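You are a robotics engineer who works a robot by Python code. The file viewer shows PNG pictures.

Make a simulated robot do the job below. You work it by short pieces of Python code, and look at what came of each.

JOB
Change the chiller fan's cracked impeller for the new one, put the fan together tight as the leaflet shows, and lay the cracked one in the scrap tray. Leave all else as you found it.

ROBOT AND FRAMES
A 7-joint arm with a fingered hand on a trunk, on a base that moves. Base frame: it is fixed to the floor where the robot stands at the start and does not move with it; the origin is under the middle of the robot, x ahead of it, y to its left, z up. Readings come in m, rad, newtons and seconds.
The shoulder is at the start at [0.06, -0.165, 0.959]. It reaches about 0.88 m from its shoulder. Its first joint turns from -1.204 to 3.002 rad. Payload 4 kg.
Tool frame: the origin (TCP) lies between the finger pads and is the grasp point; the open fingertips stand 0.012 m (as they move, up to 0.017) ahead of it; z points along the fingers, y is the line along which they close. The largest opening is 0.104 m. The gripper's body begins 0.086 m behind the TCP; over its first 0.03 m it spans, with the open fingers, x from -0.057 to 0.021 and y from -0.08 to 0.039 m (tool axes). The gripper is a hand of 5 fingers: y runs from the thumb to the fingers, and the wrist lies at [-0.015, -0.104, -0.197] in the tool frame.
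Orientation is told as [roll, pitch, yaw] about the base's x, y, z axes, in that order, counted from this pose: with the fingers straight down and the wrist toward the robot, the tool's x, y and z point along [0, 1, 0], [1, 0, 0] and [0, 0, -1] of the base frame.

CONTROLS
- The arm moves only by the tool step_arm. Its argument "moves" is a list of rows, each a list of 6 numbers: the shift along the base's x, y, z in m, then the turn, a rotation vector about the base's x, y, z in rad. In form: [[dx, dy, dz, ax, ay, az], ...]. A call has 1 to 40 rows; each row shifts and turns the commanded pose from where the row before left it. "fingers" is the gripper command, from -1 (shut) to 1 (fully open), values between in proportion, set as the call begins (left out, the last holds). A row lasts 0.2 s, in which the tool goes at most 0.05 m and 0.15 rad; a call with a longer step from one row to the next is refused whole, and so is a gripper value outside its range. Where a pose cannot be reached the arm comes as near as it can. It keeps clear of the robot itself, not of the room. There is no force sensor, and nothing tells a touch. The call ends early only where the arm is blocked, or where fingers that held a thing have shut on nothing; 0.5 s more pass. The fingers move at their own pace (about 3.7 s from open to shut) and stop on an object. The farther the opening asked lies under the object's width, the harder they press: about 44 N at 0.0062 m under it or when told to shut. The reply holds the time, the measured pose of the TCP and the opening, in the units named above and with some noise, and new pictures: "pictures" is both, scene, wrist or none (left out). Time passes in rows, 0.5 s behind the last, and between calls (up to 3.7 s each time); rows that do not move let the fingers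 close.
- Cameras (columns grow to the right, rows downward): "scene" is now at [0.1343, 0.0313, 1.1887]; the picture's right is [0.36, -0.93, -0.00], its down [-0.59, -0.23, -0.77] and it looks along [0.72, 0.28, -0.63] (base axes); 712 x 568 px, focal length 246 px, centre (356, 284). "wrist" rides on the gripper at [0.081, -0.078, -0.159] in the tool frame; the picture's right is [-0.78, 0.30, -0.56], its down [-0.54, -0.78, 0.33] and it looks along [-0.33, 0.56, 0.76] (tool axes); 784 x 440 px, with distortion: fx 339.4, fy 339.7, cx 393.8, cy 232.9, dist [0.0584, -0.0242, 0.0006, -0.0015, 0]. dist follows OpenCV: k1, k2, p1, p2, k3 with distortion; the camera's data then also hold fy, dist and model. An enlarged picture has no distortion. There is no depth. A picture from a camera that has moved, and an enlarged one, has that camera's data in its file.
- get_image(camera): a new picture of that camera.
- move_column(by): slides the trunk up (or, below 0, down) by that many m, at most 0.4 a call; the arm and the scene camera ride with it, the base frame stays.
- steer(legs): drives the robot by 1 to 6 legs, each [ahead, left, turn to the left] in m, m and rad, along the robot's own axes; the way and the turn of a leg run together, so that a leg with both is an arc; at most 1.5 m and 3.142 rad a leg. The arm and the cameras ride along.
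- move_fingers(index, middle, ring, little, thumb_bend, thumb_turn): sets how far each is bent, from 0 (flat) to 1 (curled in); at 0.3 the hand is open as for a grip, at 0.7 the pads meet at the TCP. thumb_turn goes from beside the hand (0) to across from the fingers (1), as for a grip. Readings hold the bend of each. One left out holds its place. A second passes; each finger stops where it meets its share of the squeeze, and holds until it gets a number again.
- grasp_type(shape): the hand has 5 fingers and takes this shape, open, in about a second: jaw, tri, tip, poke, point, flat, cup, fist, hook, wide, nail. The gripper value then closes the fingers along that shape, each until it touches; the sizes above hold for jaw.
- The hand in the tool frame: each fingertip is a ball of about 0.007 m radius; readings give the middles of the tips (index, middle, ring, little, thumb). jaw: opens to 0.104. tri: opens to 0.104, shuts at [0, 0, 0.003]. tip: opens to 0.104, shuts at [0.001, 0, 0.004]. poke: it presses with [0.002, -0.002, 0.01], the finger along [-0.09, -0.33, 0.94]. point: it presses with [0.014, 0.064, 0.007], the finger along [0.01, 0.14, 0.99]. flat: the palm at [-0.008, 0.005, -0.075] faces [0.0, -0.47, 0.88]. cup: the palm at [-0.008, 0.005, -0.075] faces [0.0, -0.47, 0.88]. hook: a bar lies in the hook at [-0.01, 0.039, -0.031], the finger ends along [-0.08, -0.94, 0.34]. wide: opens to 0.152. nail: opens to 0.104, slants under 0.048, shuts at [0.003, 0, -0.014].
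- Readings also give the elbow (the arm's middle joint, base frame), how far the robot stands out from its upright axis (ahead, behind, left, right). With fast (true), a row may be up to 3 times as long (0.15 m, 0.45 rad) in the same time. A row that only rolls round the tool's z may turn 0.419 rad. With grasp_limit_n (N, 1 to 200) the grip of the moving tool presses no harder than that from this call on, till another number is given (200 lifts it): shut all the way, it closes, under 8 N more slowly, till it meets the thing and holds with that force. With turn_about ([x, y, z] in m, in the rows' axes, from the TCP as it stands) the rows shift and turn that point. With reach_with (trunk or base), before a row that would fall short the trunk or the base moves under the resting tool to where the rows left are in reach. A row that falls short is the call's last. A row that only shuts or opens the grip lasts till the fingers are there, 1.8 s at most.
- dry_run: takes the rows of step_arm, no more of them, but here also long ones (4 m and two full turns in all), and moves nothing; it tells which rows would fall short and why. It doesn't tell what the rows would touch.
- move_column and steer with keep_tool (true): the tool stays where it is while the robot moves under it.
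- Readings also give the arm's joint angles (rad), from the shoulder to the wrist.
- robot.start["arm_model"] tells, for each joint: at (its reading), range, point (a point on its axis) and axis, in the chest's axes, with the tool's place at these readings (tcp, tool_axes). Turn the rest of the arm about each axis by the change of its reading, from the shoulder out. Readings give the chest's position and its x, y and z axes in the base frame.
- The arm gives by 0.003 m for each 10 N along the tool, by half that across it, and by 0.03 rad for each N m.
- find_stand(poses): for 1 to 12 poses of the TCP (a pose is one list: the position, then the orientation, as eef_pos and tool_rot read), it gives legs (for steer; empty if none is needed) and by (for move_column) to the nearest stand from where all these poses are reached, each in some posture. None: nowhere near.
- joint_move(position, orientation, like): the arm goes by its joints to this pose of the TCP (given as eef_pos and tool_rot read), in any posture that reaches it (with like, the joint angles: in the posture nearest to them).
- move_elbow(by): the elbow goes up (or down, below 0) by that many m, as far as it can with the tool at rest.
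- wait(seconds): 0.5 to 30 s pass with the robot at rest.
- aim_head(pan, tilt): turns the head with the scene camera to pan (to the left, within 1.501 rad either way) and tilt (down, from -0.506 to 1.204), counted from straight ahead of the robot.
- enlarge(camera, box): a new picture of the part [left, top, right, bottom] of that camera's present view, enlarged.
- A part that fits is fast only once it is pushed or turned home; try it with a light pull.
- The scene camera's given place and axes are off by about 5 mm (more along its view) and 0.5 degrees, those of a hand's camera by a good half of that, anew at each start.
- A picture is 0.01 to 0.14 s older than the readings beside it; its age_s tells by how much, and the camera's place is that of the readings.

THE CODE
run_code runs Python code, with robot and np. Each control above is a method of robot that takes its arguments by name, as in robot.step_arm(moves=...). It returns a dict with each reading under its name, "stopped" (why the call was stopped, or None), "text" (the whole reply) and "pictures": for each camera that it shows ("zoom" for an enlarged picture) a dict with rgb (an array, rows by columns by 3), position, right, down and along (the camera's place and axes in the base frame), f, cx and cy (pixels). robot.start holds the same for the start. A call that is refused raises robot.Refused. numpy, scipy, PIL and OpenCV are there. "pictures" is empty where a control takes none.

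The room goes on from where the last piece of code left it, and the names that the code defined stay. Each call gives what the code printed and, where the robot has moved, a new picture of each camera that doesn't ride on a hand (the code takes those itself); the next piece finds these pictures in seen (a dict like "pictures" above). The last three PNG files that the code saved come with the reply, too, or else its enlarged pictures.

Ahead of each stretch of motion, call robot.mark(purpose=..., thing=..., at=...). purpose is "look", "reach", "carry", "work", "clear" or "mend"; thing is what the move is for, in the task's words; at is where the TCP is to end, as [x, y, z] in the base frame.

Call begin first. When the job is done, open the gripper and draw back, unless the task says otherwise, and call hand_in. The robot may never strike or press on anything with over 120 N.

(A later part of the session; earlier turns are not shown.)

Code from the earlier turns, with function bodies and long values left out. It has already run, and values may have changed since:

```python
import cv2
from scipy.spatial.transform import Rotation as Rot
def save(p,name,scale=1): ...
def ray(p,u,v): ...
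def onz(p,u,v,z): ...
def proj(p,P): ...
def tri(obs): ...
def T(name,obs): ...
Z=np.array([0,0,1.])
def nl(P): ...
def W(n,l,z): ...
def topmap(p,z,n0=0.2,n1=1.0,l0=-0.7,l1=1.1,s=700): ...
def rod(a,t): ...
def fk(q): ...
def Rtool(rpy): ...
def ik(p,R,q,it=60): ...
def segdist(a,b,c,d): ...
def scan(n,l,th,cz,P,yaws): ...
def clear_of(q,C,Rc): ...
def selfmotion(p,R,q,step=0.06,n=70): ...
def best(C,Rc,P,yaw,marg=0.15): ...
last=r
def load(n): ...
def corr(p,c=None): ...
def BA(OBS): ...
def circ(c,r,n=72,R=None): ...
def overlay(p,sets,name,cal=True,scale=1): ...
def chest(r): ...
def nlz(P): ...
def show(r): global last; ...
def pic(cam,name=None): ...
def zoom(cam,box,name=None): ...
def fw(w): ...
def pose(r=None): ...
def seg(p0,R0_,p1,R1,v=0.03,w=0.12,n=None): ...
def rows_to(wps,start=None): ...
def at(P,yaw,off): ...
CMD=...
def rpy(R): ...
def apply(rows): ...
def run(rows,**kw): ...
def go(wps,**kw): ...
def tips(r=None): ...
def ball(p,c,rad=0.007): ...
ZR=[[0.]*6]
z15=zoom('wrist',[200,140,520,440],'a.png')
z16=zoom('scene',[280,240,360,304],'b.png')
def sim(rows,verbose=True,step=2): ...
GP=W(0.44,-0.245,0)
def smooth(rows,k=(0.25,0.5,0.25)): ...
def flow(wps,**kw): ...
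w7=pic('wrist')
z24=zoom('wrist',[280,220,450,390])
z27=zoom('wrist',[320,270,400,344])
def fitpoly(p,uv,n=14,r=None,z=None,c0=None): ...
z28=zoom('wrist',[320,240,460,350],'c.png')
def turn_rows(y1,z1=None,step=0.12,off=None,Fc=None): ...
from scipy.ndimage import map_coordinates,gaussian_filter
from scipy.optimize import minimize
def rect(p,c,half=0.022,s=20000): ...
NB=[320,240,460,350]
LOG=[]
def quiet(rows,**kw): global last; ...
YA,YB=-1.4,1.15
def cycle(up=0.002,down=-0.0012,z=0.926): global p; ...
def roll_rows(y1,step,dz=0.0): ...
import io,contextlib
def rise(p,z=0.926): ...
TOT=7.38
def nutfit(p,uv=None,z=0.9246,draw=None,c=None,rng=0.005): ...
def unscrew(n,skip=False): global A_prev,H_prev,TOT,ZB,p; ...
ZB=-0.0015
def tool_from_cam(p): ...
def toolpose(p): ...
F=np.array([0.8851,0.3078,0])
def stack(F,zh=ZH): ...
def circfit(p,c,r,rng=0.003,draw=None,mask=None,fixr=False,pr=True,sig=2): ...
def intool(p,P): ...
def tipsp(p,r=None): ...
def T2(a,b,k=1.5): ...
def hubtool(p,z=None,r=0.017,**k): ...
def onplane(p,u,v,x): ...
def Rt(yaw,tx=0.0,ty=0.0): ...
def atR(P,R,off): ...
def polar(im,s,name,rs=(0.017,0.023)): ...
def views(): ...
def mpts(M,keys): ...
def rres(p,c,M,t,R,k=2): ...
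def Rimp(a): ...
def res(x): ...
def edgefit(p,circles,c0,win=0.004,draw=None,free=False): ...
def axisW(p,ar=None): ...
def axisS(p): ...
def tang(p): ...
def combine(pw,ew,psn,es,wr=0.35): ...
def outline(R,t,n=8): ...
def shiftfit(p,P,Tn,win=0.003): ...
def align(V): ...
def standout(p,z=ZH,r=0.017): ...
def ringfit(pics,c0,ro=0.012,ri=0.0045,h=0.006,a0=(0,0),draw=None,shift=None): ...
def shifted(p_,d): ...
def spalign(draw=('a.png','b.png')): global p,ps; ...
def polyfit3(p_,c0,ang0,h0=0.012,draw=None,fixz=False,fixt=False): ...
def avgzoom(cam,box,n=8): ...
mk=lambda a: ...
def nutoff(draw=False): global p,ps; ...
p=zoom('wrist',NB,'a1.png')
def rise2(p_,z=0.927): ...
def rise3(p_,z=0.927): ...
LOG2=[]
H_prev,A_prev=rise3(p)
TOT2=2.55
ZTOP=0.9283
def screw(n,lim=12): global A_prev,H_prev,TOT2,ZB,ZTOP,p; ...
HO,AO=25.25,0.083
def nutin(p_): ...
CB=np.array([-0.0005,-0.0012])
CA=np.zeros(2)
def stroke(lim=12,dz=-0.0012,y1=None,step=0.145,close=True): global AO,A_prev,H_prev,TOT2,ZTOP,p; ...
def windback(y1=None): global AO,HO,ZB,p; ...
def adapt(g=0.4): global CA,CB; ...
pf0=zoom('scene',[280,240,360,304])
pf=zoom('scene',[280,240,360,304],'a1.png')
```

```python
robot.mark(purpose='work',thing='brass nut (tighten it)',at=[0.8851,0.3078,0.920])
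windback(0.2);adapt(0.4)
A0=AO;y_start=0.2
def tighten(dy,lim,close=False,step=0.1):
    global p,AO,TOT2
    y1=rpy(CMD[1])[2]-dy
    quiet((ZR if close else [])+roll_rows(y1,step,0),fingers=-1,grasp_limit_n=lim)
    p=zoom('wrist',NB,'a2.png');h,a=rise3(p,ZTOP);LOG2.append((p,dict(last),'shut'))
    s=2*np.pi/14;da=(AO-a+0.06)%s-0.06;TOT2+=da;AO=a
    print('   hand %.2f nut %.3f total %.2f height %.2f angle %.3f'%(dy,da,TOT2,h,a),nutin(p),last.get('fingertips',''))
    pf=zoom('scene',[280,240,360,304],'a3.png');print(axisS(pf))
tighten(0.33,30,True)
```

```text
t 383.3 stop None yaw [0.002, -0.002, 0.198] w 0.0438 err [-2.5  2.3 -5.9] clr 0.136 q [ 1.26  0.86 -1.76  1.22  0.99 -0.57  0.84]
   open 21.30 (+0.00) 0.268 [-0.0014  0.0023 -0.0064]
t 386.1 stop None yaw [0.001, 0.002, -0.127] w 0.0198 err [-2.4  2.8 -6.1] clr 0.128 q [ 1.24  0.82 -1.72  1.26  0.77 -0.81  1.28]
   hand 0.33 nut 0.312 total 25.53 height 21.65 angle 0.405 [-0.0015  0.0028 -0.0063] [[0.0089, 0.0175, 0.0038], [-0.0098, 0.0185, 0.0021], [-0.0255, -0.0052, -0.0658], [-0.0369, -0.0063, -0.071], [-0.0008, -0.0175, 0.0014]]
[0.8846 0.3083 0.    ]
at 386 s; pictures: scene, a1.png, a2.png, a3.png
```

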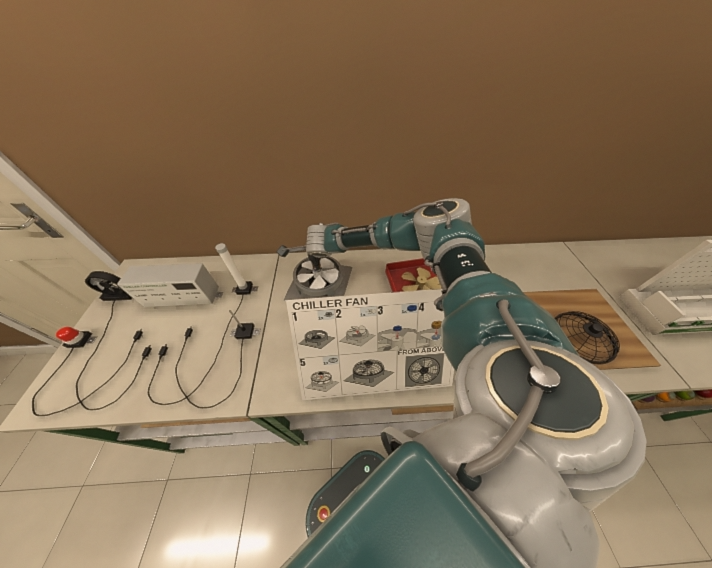

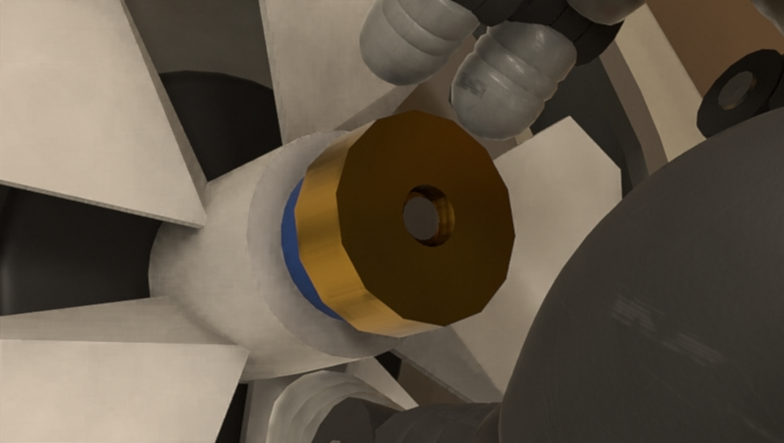

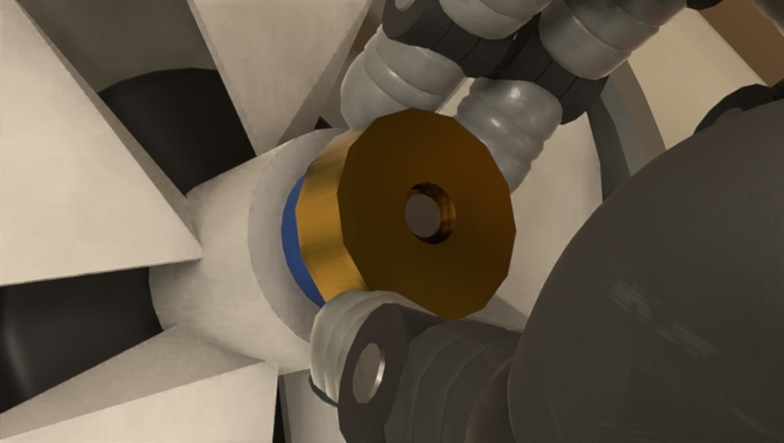

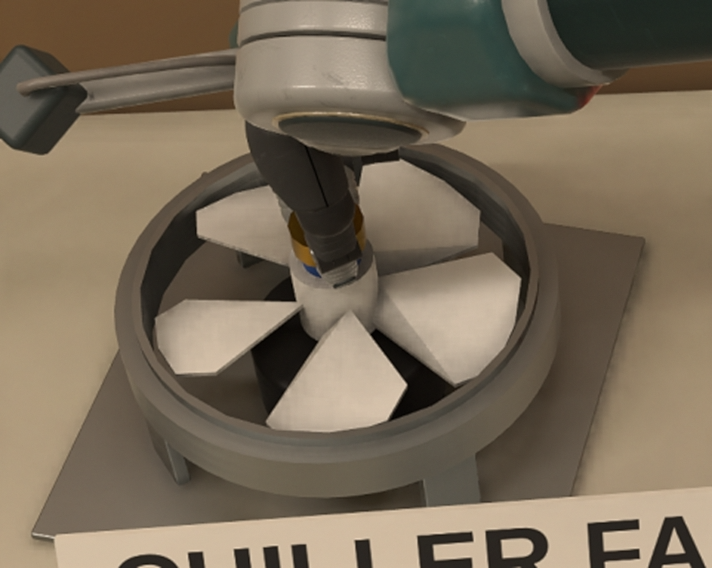

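```python
def tighten(dy,lim,close=False,step=0.1):
    global p,AO,TOT2
    y1=rpy(CMD[1])[2]-dy;e=CMD[1]@((nutin(p)-np.array([-0.0004,0.0001,0]))*[1,1,0])
    d=e-Rot.from_rotvec([0,0,-dy]).apply(e);rows=roll_rows(y1,step,0)
    for r_ in rows:r_[0],r_[1]=d[:2]/len(rows)
    quiet((ZR if close else [])+rows,fingers=-1,grasp_limit_n=lim)
    p=zoom('wrist',NB,'a2.png');h,a=rise3(p,ZTOP);LOG2.append((p,dict(last),'shut'))
    s=2*np.pi/14;da=(AO-a+0.04)%s-0.04;TOT2+=da;AO=a
    print('   hand %.2f nut %.3f total %.2f height %.2f angle %.3f'%(dy,da,TOT2,h,a),nutin(p),last.get('fingertips',''))
    pf=zoom('scene',[280,240,360,304],'a3.png');print(axisS(pf));return da
da=tighten(0.36,30)
```

```text
t 387.4 stop None yaw [0.005, -0.002, -0.483] w 0.0203 err [-2.6  4.  -7.4] clr 0.124 q [ 1.24  0.73 -1.7   1.21  0.72 -1.06  1.61]
   hand 0.36 nut 0.307 total 25.83 height 21.75 angle 0.098 [-0.0017  0.0026 -0.0066] [[0.0089, 0.0175, 0.0038], [-0.0098, 0.0185, 0.0021], [-0.0255, -0.0052, -0.0658], [-0.0369, -0.0063, -0.071], [-0.0021, -0.0171, 0.0018]]
[0.8846 0.308  0.    ]
at 387 s; pictures: scene, a2.png, a3.png
```

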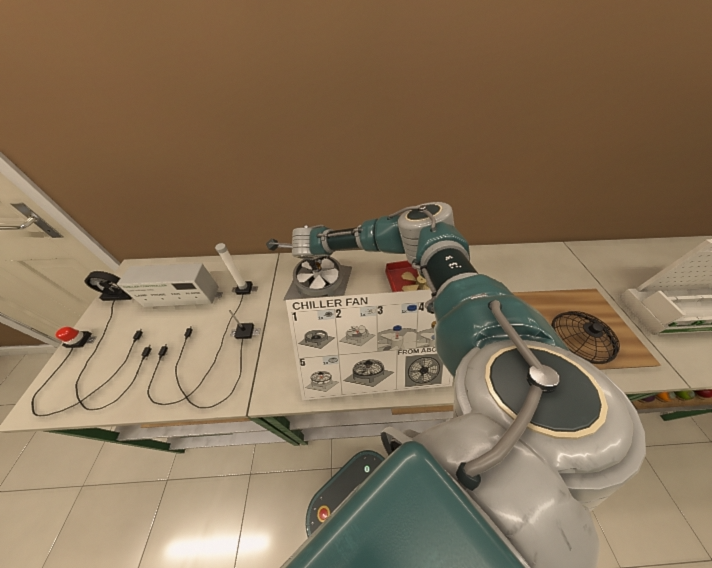

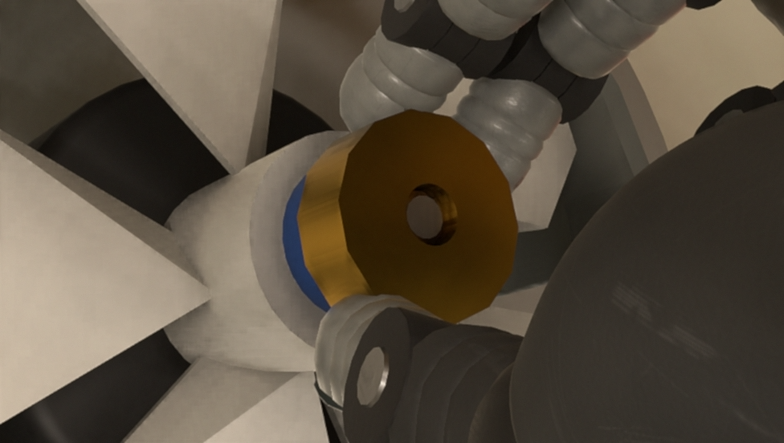

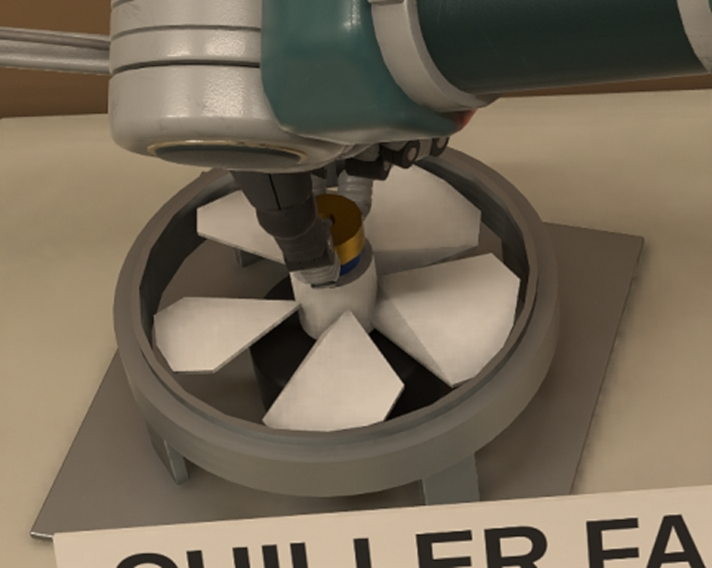

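```python
da=tighten(0.33,30)
```

```text
t 389.0 stop None yaw [0.002, -0.002, -0.814] w 0.0198 err [-1.1  3.9 -7.2] clr 0.119 q [ 1.22  0.62 -1.64  1.08  0.75 -1.27  1.81]
   hand 0.33 nut 0.254 total 26.09 height 21.90 angle 0.293 [-0.0021  0.0023 -0.0065] [[0.008, 0.0176, 0.0046], [-0.0098, 0.0185, 0.0021], [-0.0251, -0.0038, -0.0655], [-0.0369, -0.0063, -0.071], [-0.0021, -0.0171, 0.0018]]
[0.8846 0.3081 0.    ]
at 389 s; pictures: scene, a2.png, a3.png
```

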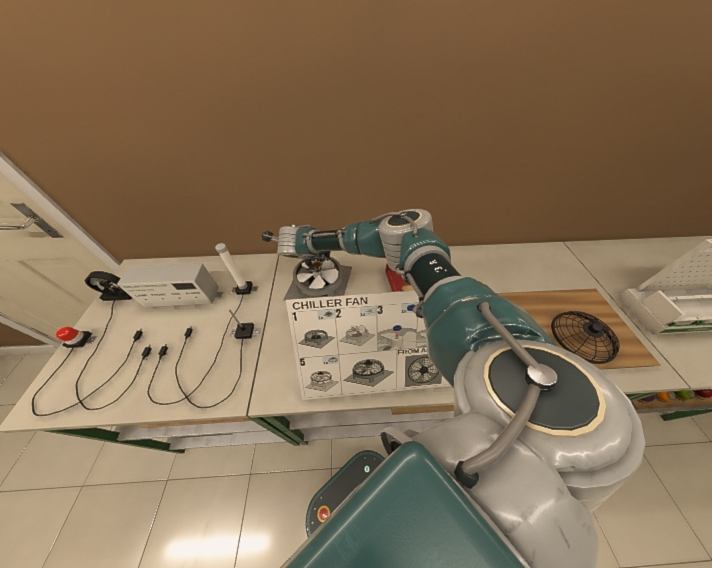

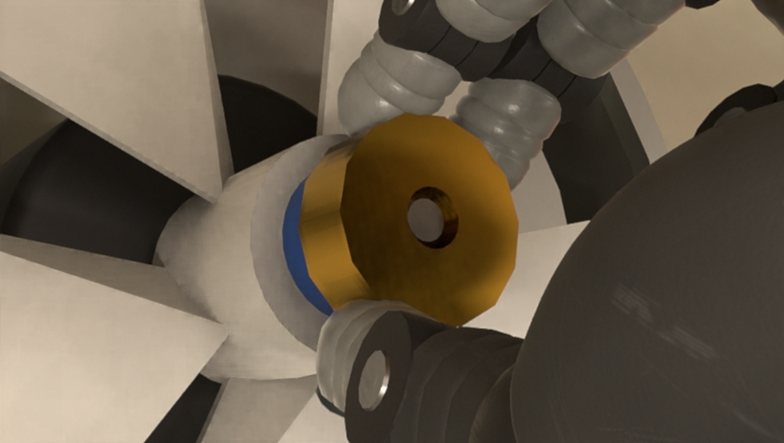

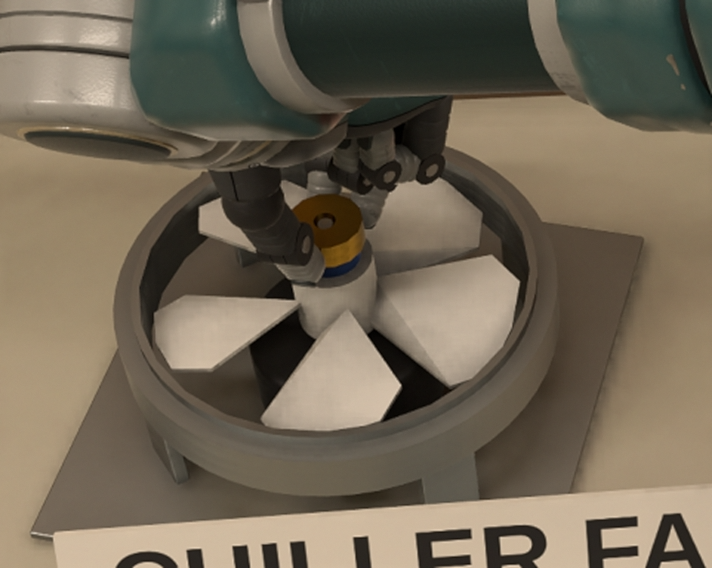

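```python
da=tighten(0.3,30,step=0.08)
```

```text
t 390.4 stop None yaw [0.004, 0.001, -1.108] w 0.0187 err [ 1.9  3.7 -6.6] clr 0.121 q [ 1.22  0.5  -1.62  0.89  0.82 -1.41  1.96]
   hand 0.30 nut -0.017 total 26.07 height 21.35 angle 0.310 [-0.0054  0.0015 -0.0077] [[0.0084, 0.0141, 0.0033], [-0.0102, 0.019, 0.0038], [-0.0251, -0.0038, -0.0655], [-0.0369, -0.0063, -0.071], [0.0016, -0.0162, 0.0015]]
[0.8847 0.3079 0.    ]
at 390 s; pictures: scene, a2.png, a3.png
```

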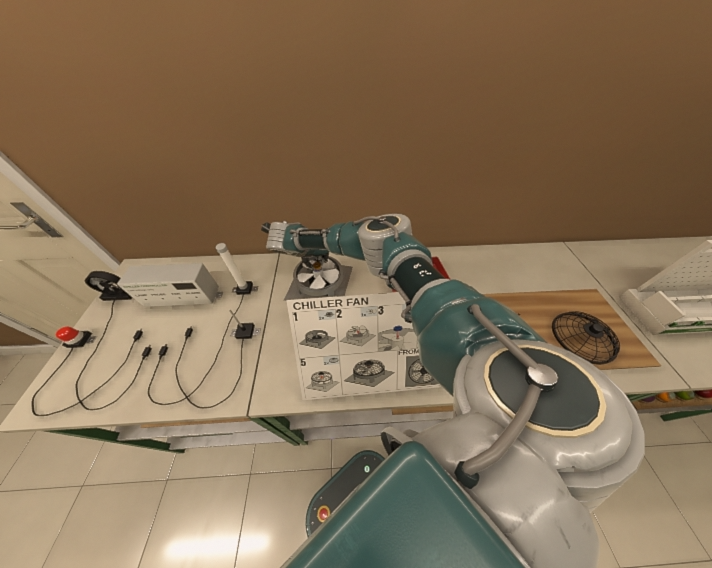

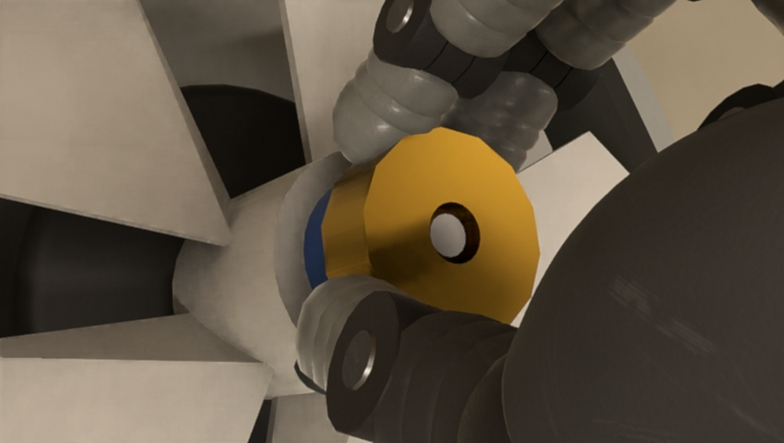

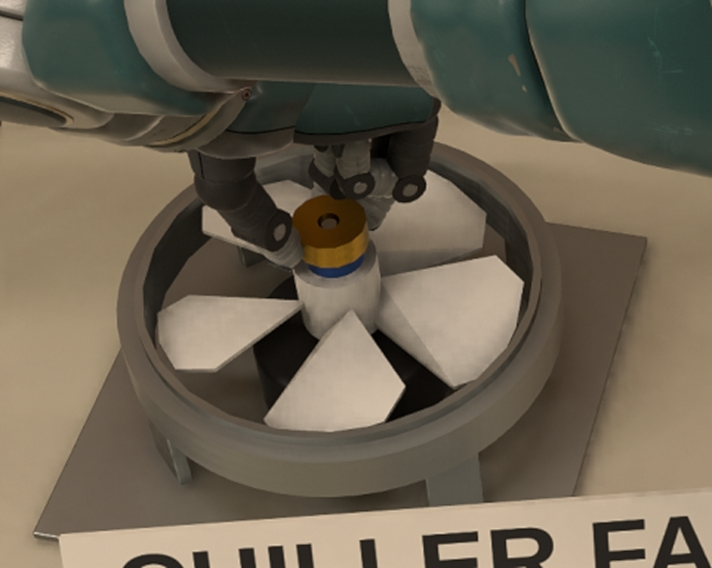

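```python
def tipdepth(p_,z=0.9245,d0=0.002,draw=None):
    with contextlib.redirect_stdout(io.StringIO()):c,c2,ang,_=nutfit(p_,z=z)
    c,tl,ang,_=polyfit3(p_,c,ang,h0=0.0116);q=corr(p_);d=q['position']-c;az=np.arctan2(d[1],d[0])
    f=gaussian_filter(p_['rgb'].astype(float),(0.8,0.8,0));f=np.log(f+12)
    a=az+np.pi+np.linspace(-1.1,1.1,60);D=np.c_[np.cos(a),np.sin(a),0*a]
    def sc(h):
        A=proj(q,c-Z*h+D*0.0032);B=proj(q,c-Z*h+D*0.0028)
        g=np.stack([map_coordinates(f[...,k],[A[:,1],A[:,0]],order=1)-map_coordinates(f[...,k],[B[:,1],B[:,0]],order=1) for k in range(3)],1)
        return -g[:,2].mean()
    hs=np.arange(d0-0.001,d0+0.001,0.00001);s=gaussian_filter(np.array([sc(h) for h in hs]),5)
    uv=proj(q,c[None])[0];u,v=int(uv[0]),int(uv[1])
    return round(hs[np.argmax(s)]*1000,2),round(float(ang),3),cv2.resize(p_['rgb'][v-45:v+45,u-45:u+45],None,fx=3,fy=3,interpolation=cv2.INTER_CUBIC)
ims=[]
print('TOT unscrew',TOT)
for nm,pp,d0 in [('z27',z27,0.002),('z28',z28,0.002),('L0',LOG[0][0],0.0023),('L1',LOG[1][0],0.0028),('L2',LOG[2][0],0.0028)]+[('N%d'%i,LOG2[i][0],0.0022) for i in range(-7,0)]:
    r_=tipdepth(pp,d0=d0);print(nm,r_[:2],np.round(rpy(toolpose(pp)[1])[2],2));ims.append(r_[2])
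save(np.vstack([np.hstack(ims[i:i+4]) for i in (0,4,8)]),'a1.png')
```

```text
TOT unscrew 27.451153822564414
z27 (np.float64(1.62), 0.276) -1.3
z28 (np.float64(1.55), 0.287) -1.3
L0 (np.float64(2.07), 0.401) -1.4
L1 (np.float64(2.72), 0.197) 1.15
L2 (np.float64(2.64), 0.21) -1.4
N-7 (np.float64(2.17), 0.096) 1.15
N-6 (np.float64(1.61), 0.274) -1.4
N-5 (np.float64(1.65), 0.268) 0.2
N-4 (np.float64(1.58), 0.405) -0.13
N-3 (np.float64(1.58), 0.098) -0.48
N-2 (np.float64(1.54), 0.293) -0.81
N-1 (np.float64(1.41), 0.31) -1.11
at 390 s; pictures: a1.png
```

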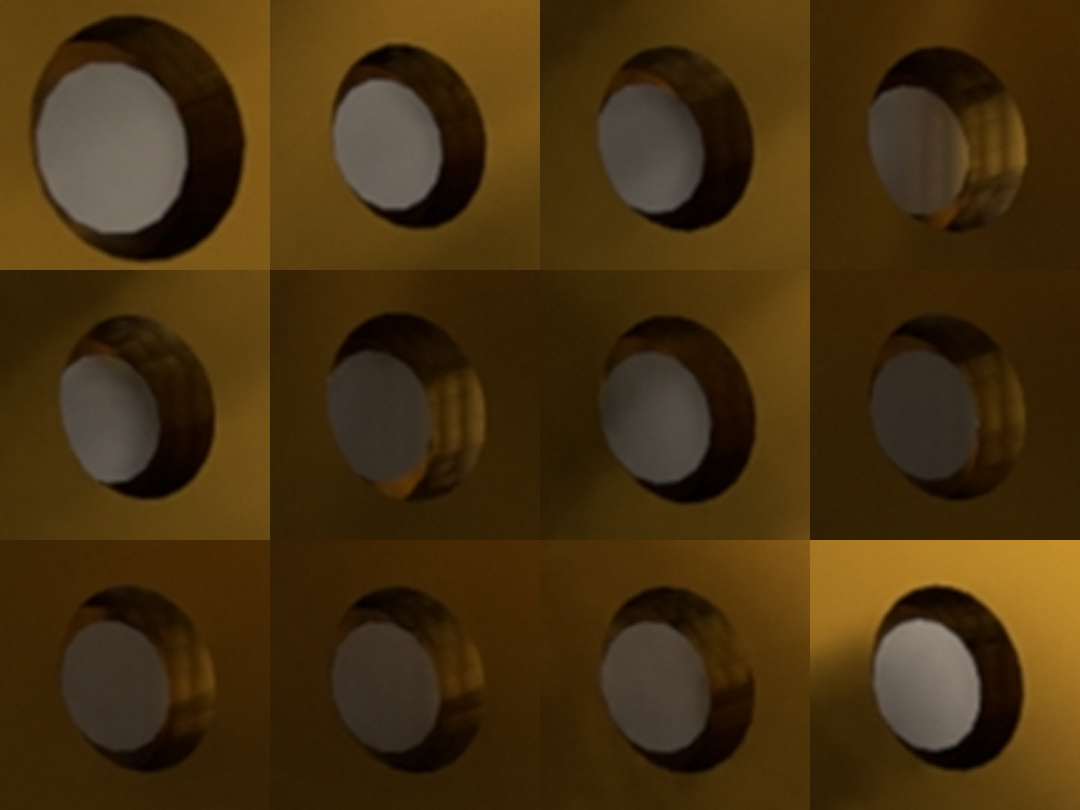

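```python
def polar(p_):
    with contextlib.redirect_stdout(io.StringIO()):c,c2,ang,_=nutfit(p_,z=0.9245)
    c,tl,ang,_=polyfit3(p_,c,ang,h0=0.0116);im=rect(p_,c,0.016,12000);g=np.log(im[...,0].astype(float)+im[...,1]+10)
    hp=gaussian_filter(g,2.0)-gaussian_filter(g,8);h=0.016*12000
    r=np.arange(0.0062,0.0128,0.0001)*12000;a=np.arange(628)*2*np.pi/628
    return map_coordinates(hp,[h-np.outer(r,np.sin(a)),h+np.outer(r,np.cos(a))],order=1),np.clip(128+hp*6000,0,255).astype(np.uint8)
PP=[polar(LOG2[i][0]) for i in range(-7,0)]
for i in range(len(PP)-1):
    for j in (i+1,len(PP)-1):
        A_,B_=PP[i][0],PP[j][0];A_=A_-A_.mean(1,keepdims=True);B_=B_-B_.mean(1,keepdims=True)
        cc=np.fft.ifft(np.fft.fft(A_,axis=1)*np.conj(np.fft.fft(B_,axis=1)),axis=1).real.sum(0)/np.sqrt((A_**2).sum()*(B_**2).sum())
        print(i,j,'best cw turn %.2f corr %.2f'%(np.argmax(cc)*0.01,cc.max()),end=' | ')
    print()
save(np.vstack([np.hstack([x[1] for x in PP[1:4]]),np.hstack([x[1] for x in PP[4:]])]),'a1.png')
```

```text
0 1 best cw turn 2.09 corr 0.09 | 0 6 best cw turn 6.01 corr 0.10 | 
1 2 best cw turn 4.43 corr 0.08 | 1 6 best cw turn 0.57 corr 0.08 | 
2 3 best cw turn 2.35 corr 0.08 | 2 6 best cw turn 5.50 corr 0.06 | 
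3 4 best cw turn 0.36 corr 0.51 | 3 6 best cw turn 1.00 corr 0.20 | 
4 5 best cw turn 0.18 corr 0.11 | 4 6 best cw turn 0.65 corr 0.16 | 
5 6 best cw turn 5.34 corr 0.09 | 5 6 best cw turn 5.34 corr 0.09 |
at 390 s; pictures: a1.png
```

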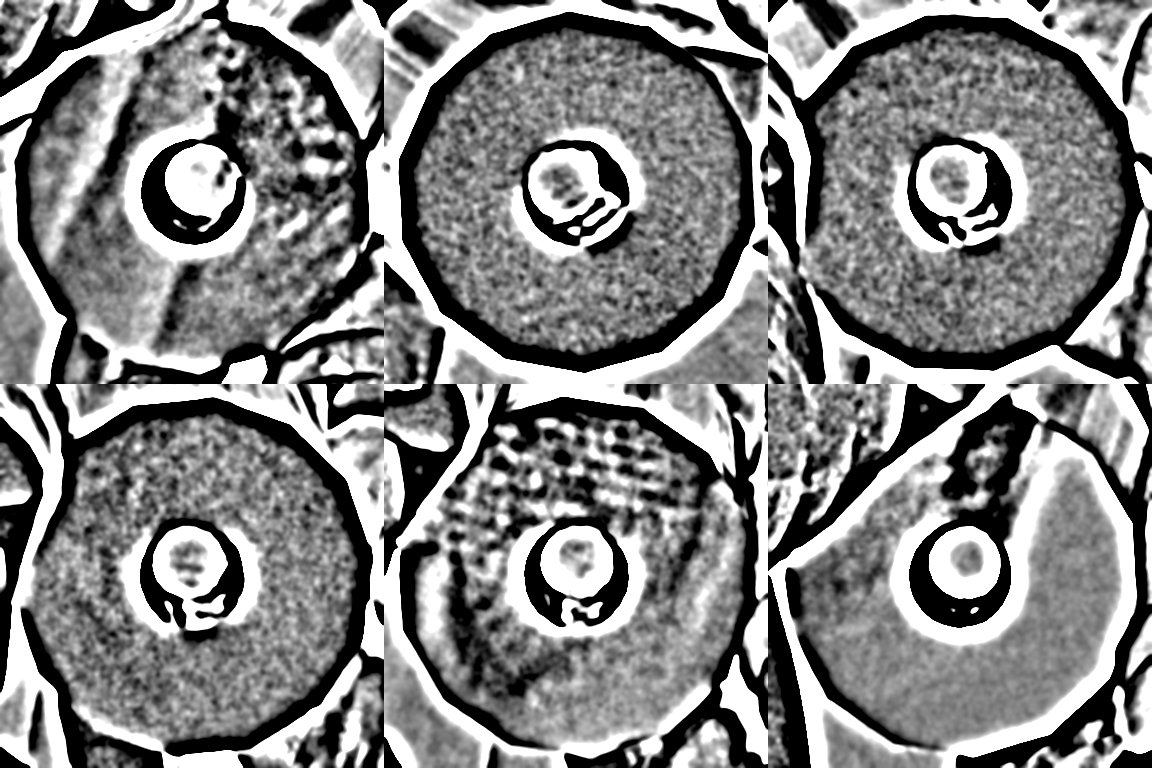

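```python
CMD[0]=CMD[0]+np.array([-0.002,0.0034,-0.0066]);print(CMD[0],nlz(CMD[0]),GP,nlz(np.r_[GP[:2],0.9]))
GPv=np.r_[GP[:2],0]
wps=[(CMD[0]+Z*0.035,-1.12,0.018,0.1),(W(0.71,0.53,1.04),-1.12,0.035,0.1),(W(0.69,0.25,1.06),-1.15,0.045,0.1),(W(0.61,-0.02,1.04),-1.2,0.045,0.1),(W(0.47,-0.21,0.99),-1.25,0.045,0.1),(GPv+Z*0.925,-1.25,0.03,0.1)]
rows=ZR+smooth(rows_to(wps,tuple(CMD)));print(len(rows));print(sim(rows,True,3))
print(robot.dry_run(moves=rows)['text'])
pg=zoom('scene',[545,270,665,366],'a1.png');save(w7,'a2.png');save(z24,'a3.png')
```

```text
[0.8852 0.3104 0.9178] [0.72  0.601 0.918] [ 0.3263 -0.3836  0.    ] [ 0.44  -0.245  0.9  ]
32
0 True [0.72  0.601 0.918] [ 1.22  0.51 -1.62  0.9   0.82 -1.42  1.97] clr 0.120 cam 0.276 [0.467 0.414 1.23 ]
3 True [0.72  0.596 0.954] [ 1.27  0.57 -1.61  1.01  0.83 -1.49  1.97] clr 0.143 cam 0.275 [0.475 0.397 1.248]
6 True [0.713 0.548 1.018] [ 1.36  0.77 -1.59  1.29  0.86 -1.61  1.97] clr 0.183 cam 0.272 [0.482 0.331 1.282]
9 True [0.704 0.45  1.046] [ 1.38  1.06 -1.58  1.54  0.87 -1.61  1.93] clr 0.198 cam 0.273 [0.462 0.239 1.302]
12 True [0.696 0.33  1.054] [ 1.37  1.36 -1.59  1.67  0.87 -1.5   1.82] clr 0.200 cam 0.267 [0.412 0.151 1.318]
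15 True [0.679 0.211 1.057] [ 1.35  1.63 -1.6   1.71  0.88 -1.33  1.68] clr 0.190 cam 0.251 [0.347 0.09  1.336]
18 True [0.644 0.096 1.049] [ 1.31  1.86 -1.66  1.68  0.91 -1.11  1.54] clr 0.181 cam 0.217 [0.281 0.053 1.355]
21 True [ 0.607 -0.018  1.039] [ 1.29  2.   -1.76  1.53  1.01 -0.86  1.35] clr 0.229 cam 0.220 [0.235 0.038 1.368]
24 True [ 0.54  -0.115  1.015] [ 1.3   2.12 -1.93  1.4   1.14 -0.61  1.17] clr 0.289 cam 0.249 [0.195 0.03  1.374]
27 True [ 0.473 -0.205  0.987] [ 1.42  2.16 -2.15  1.14  1.5  -0.41  0.74] clr 0.362 cam 0.316 [0.176 0.027 1.354]
30 True [ 0.443 -0.242  0.93 ] [ 1.76  2.17 -2.37  0.87  1.69 -0.39  0.35] clr 0.369 cam 0.347 [0.173 0.029 1.289]
31 True [ 0.44  -0.245  0.925] [ 1.8   2.18 -2.38  0.84  1.7  -0.39  0.31] clr 0.369 cam 0.350 [0.174 0.031 1.282]
0.12030978721607272
every row is in reach
fingertips at the last pose, as now bent (base frame): [[0.339, -0.395, 0.922], [0.324, -0.405, 0.921], [0.302, -0.388, 0.99], [0.29, -0.39, 0.996], [0.322, -0.368, 0.923]]
at 390 s; pictures: scene, a1.png, a2.png, a3.png
```

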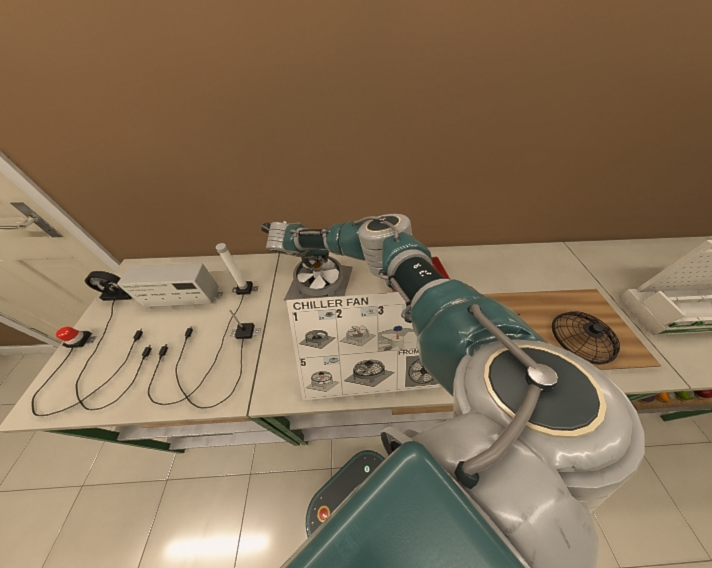

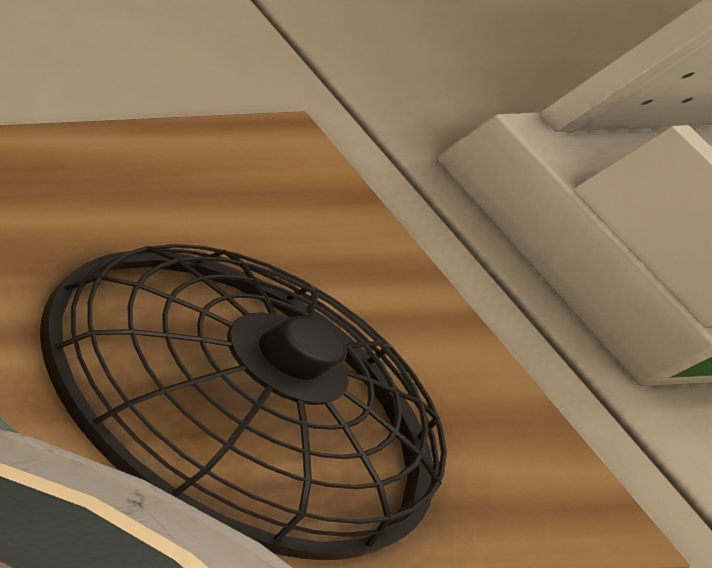

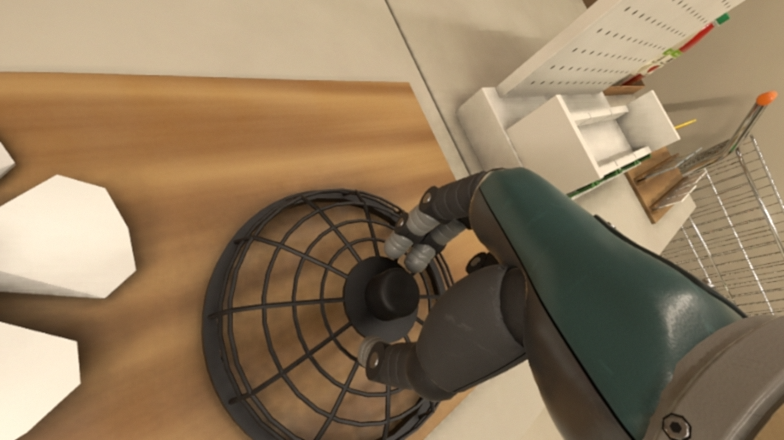

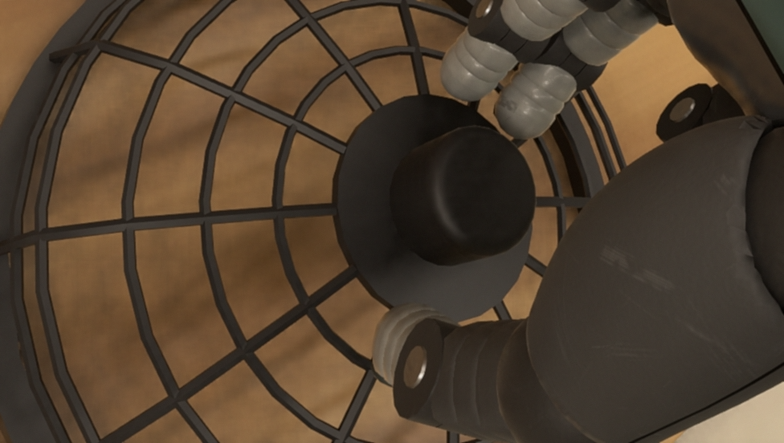

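```python
robot.mark(purpose='clear',thing='brass nut',at=(CMD[0]+Z*0.035).tolist())
run(ZR,fingers=fw(0.05))
p=zoom('wrist',NB,'a1.png');print(rise3(p,0.924),tipdepth(p)[:2]);NUTFINAL=p
wps=[(CMD[0]+Z*0.035,-1.12,0.018,0.1),(W(0.71,0.53,1.0),-1.12,0.035,0.1),(W(0.685,0.25,1.02),-1.15,0.045,0.1),(W(0.60,-0.02,1.005),-1.2,0.045,0.1),(W(0.47,-0.21,0.965),-1.25,0.045,0.1),(GPv+Z*0.92,-1.25,0.025,0.1)]
rows=smooth(rows_to(wps,tuple(CMD)));c_=sim(rows,False);d_=robot.dry_run(moves=rows)['text'];print(c_,d_[:40])
if c_>0.08 and d_.startswith('every'):
    robot.mark(purpose='reach',thing='fan guard',at=(GPv+Z*0.888).tolist())
    run(rows)
    pg=zoom('wrist',[200,140,520,440],'a2.png');pf=zoom('scene',[280,240,360,304],'a3.png')
```

```text
t 392.1 stop None pos [0.8867, 0.31, 0.918] rot [0.001, 0.0, -1.122] w 0.0507
   q [1.218, 0.497, -1.614, 0.881, 0.82, -1.415, 1.969] elbow [0.462 0.417 1.232] clr 0.120 chest [0.1653, 0.4336, 1.3389]
   bend [0.51, 0.51, 0.95, 0.97, 0.5, 1.0] tips [[0.0086, 0.0319, 0.0038], [-0.0097, 0.031, 0.004], [-0.0249, -0.0073, -0.0562], [-0.0363, -0.0082, -0.0631], [0.0002, -0.0326, 0.0028]]
   cmd [0.8852 0.3104 0.9178] [ 0.    0.   -1.12] err mm [ 1.5 -0.4  0.2]
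(21.75, 0.325) (np.float64(1.65), 0.325)
0.12251061209487964 every row is in reach
fingertips at the 
t 399.3 stop None pos [0.3282, -0.3822, 0.9215] rot [0.002, 0.0, -1.252] w 0.0505
   q [1.765, 2.157, -2.412, 0.871, 1.691, -0.361, 0.382] elbow [0.173 0.027 1.29 ] clr 0.371 chest [0.1601, 0.4289, 1.3384]
   bend [0.51, 0.51, 0.95, 0.96, 0.5, 1.0] tips [[0.0086, 0.0319, 0.0038], [-0.0097, 0.031, 0.004], [-0.0252, -0.0066, -0.0553], [-0.0357, -0.008, -0.0628], [0.0002, -0.0326, 0.0028]]
   cmd [ 0.3263 -0.3836  0.92  ] [ 0.    0.   -1.25] err mm [1.9 1.4 1.5]
at 399 s; pictures: scene, a1.png, a2.png, a3.png
```

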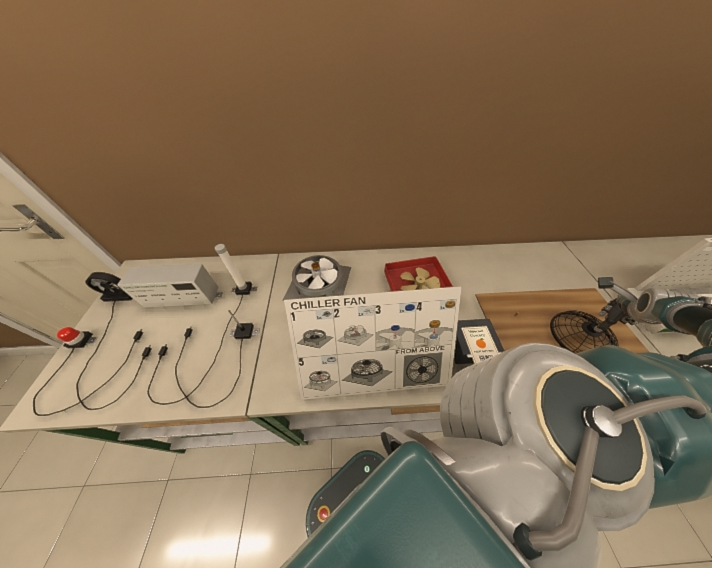

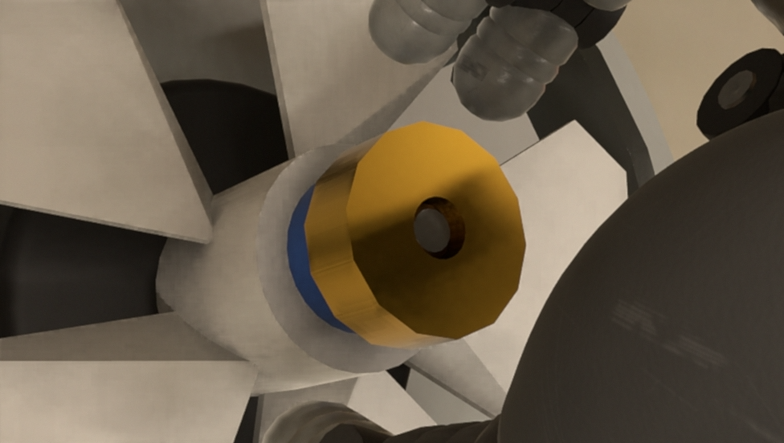

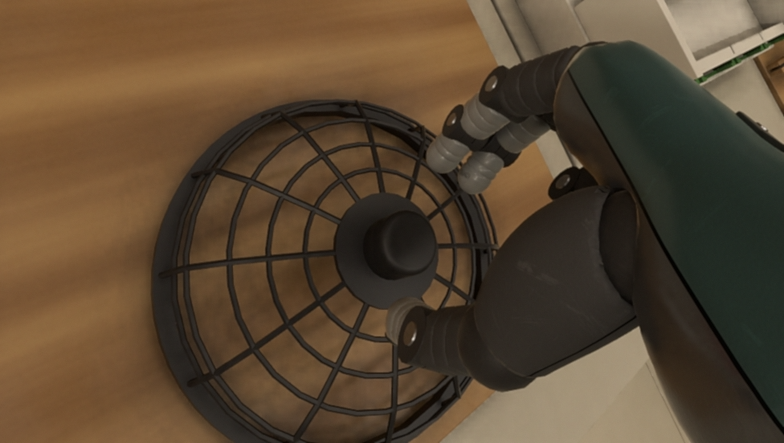

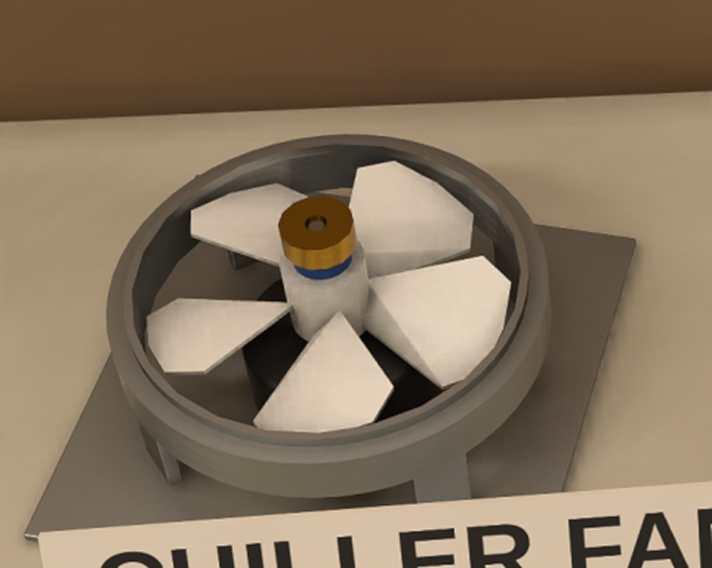

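```python
def tipdepth2(p_,z=0.9245,d0=0.0016):
    with contextlib.redirect_stdout(io.StringIO()):c,c2,ang,_=nutfit(p_,z=z)
    q=corr(p_);d=q['position']-c;az=np.arctan2(d[1],d[0]);f=gaussian_filter(p_['rgb'].astype(float),(0.7,0.7,0))
    def cf(c0,r,a):
        D=np.c_[np.cos(a),np.sin(a),0*a]
        def sc(x):
            cc=c0+np.r_[x*1e-3,0];A=proj(q,cc+D*(r+0.00015));B=proj(q,cc+D*(r-0.00015))
            g=np.stack([map_coordinates(f[...,k],[A[:,1],A[:,0]],order=1)-map_coordinates(f[...,k],[B[:,1],B[:,0]],order=1) for k in range(3)],1)
            return -np.sqrt(np.linalg.norm(g,axis=1)).mean()
        x=minimize(sc,np.zeros(2),method='Nelder-Mead',options=dict(initial_simplex=np.vstack([np.zeros(2),np.eye(2)*0.15]),xatol=0.002)).x
        return c0+np.r_[x*1e-3,0]
    ch=cf(c,0.00427,np.linspace(0,6.28,120));ct=cf(ch-Z*d0,0.00297,az+np.pi+np.linspace(-1.9,1.9,90))
    u=np.r_[d[:2]/np.linalg.norm(d[:2]),0]
    return round((d0+((ct-ch)@u)*d[2]/np.linalg.norm(d[:2]))*1000,2)
print('orig',tipdepth2(z27),tipdepth2(z28),'L',tipdepth2(LOG[0][0],d0=0.0021),tipdepth2(LOG[1][0],d0=0.0026),tipdepth2(LOG[2][0],d0=0.0026))
print('now',[float(tipdepth2(LOG2[i][0],d0=0.0021 if i<-6 else 0.0016)) for i in range(-8,0)],tipdepth2(NUTFINAL))
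pk=zoom('wrist',[290,230,450,370]);tp,tR=toolpose(pk);print(tp)
for z_ in (0.877,0.879):print(z_,circfit(pk,GPv+Z*z_,0.025,rng=0.005,draw='a1.png',pr=False))
print('ref',circfit(z24,GPv+Z*0.879,0.025,rng=0.005,pr=False),toolpose(z24)[0])
save(z15,'a2.png');save(z16,'a3.png')
```

```text
orig 1.86 1.8 L 2.26 2.85 2.76
now [2.27, 2.43, 1.79, 1.84, 1.75, 1.77, 1.72, 1.64] 1.81
[ 0.3283 -0.3823  0.9205]
0.877 (array([ 0.3271, -0.3865,  0.877 ]), array([ 0.3301, -0.3809,  0.8881]))
0.879 (array([ 0.3275, -0.386 ,  0.879 ]), array([ 0.3295, -0.3822,  0.8865]))
ref (array([ 0.329 , -0.3862,  0.879 ]), array([ 0.3292, -0.3859,  0.8795])) [ 0.328  -0.3834  0.8887]
at 399 s; pictures: a1.png, a2.png, a3.png
```

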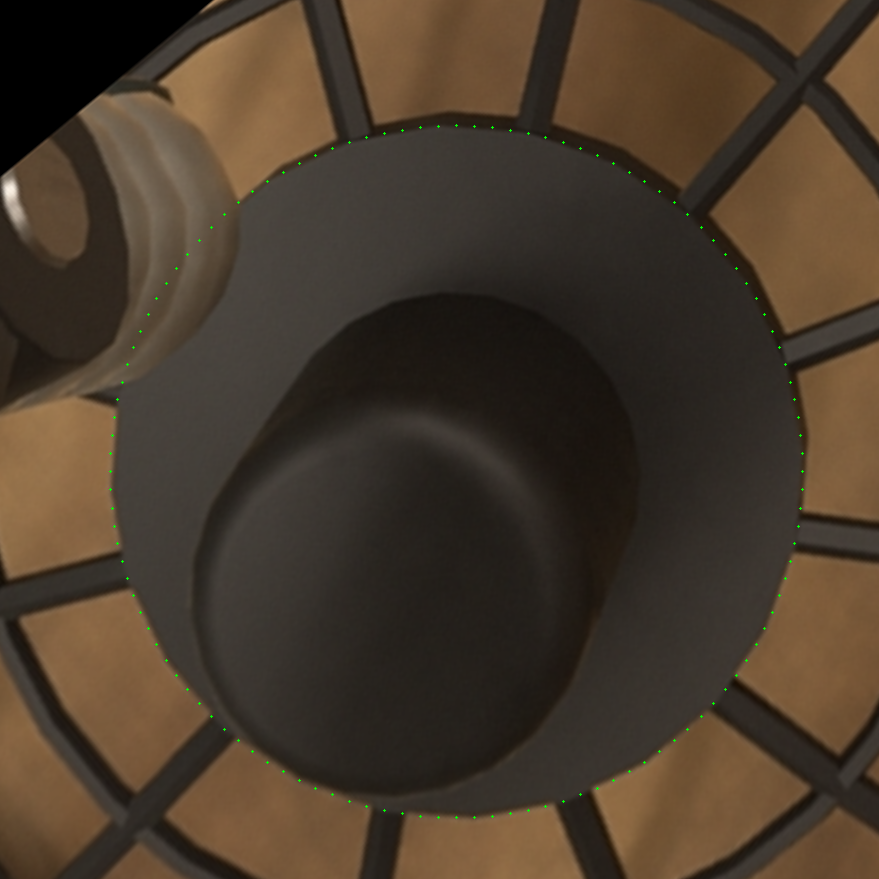

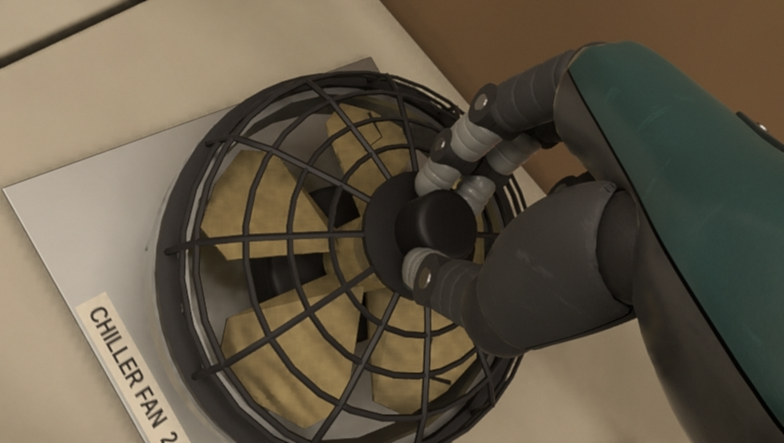

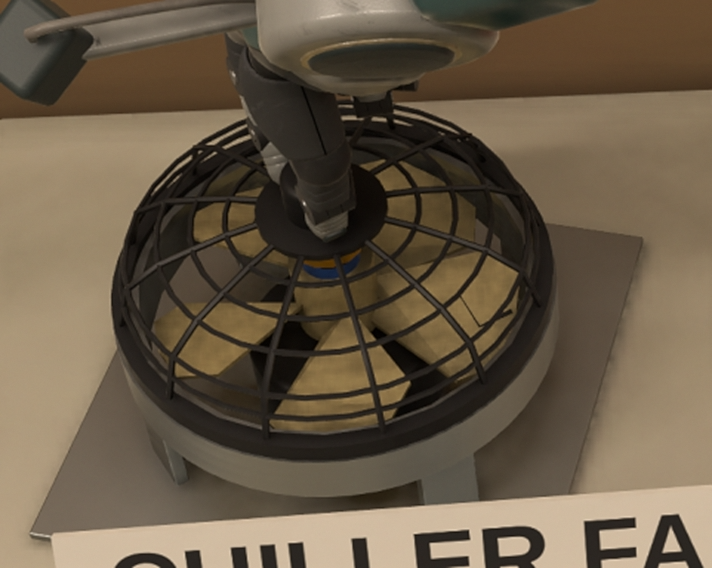

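```python
flow([(np.array([0.3258,-0.3869,0.905]),-1.25,0.012,0.1),(np.array([0.3258,-0.3869,0.8888]),-1.25,0.007,0.1)],fingers=fw(0.044))
GB=[200,140,520,440];KB=[300,220,480,370]
pk=zoom('wrist',KB,'a1.png');tp,tR=toolpose(pk);print(tp)
c_=circfit(pk,GPv+Z*0.879,0.026,rng=0.005,draw='a2.png',pr=False);print(c_,intool(pk,c_[0]),intool(pk,c_[1]))
pg0=zoom('wrist',GB,'a3.png')
```

```text
t 401.1 stop None pos [0.3278, -0.3865, 0.8899] rot [0.001, 0.001, -1.256] w 0.0443
   q [2.073, 2.229, -2.344, 0.735, 1.461, -0.469, 0.257] elbow [0.171 0.044 1.233] clr 0.355 chest [0.1603, 0.4292, 1.3393]
   bend [0.53, 0.53, 0.95, 0.96, 0.51, 1.0] tips [[0.0094, 0.0293, 0.0042], [-0.009, 0.0291, 0.0042], [-0.0252, -0.0066, -0.0553], [-0.0362, -0.0083, -0.0608], [0.001, -0.0295, 0.0021]]
   cmd [ 0.3258 -0.3869  0.8888] [ 0.    0.   -1.25] err mm [2.  0.4 1.1]
[ 0.327  -0.3862  0.8892]
(array([ 0.3268, -0.3869,  0.879 ]), array([ 0.3268, -0.387 ,  0.8789])) [-0.0005  0.0006  0.0102] [-0.0006  0.0007  0.0103]
at 401 s; pictures: scene, a1.png, a2.png, a3.png
```

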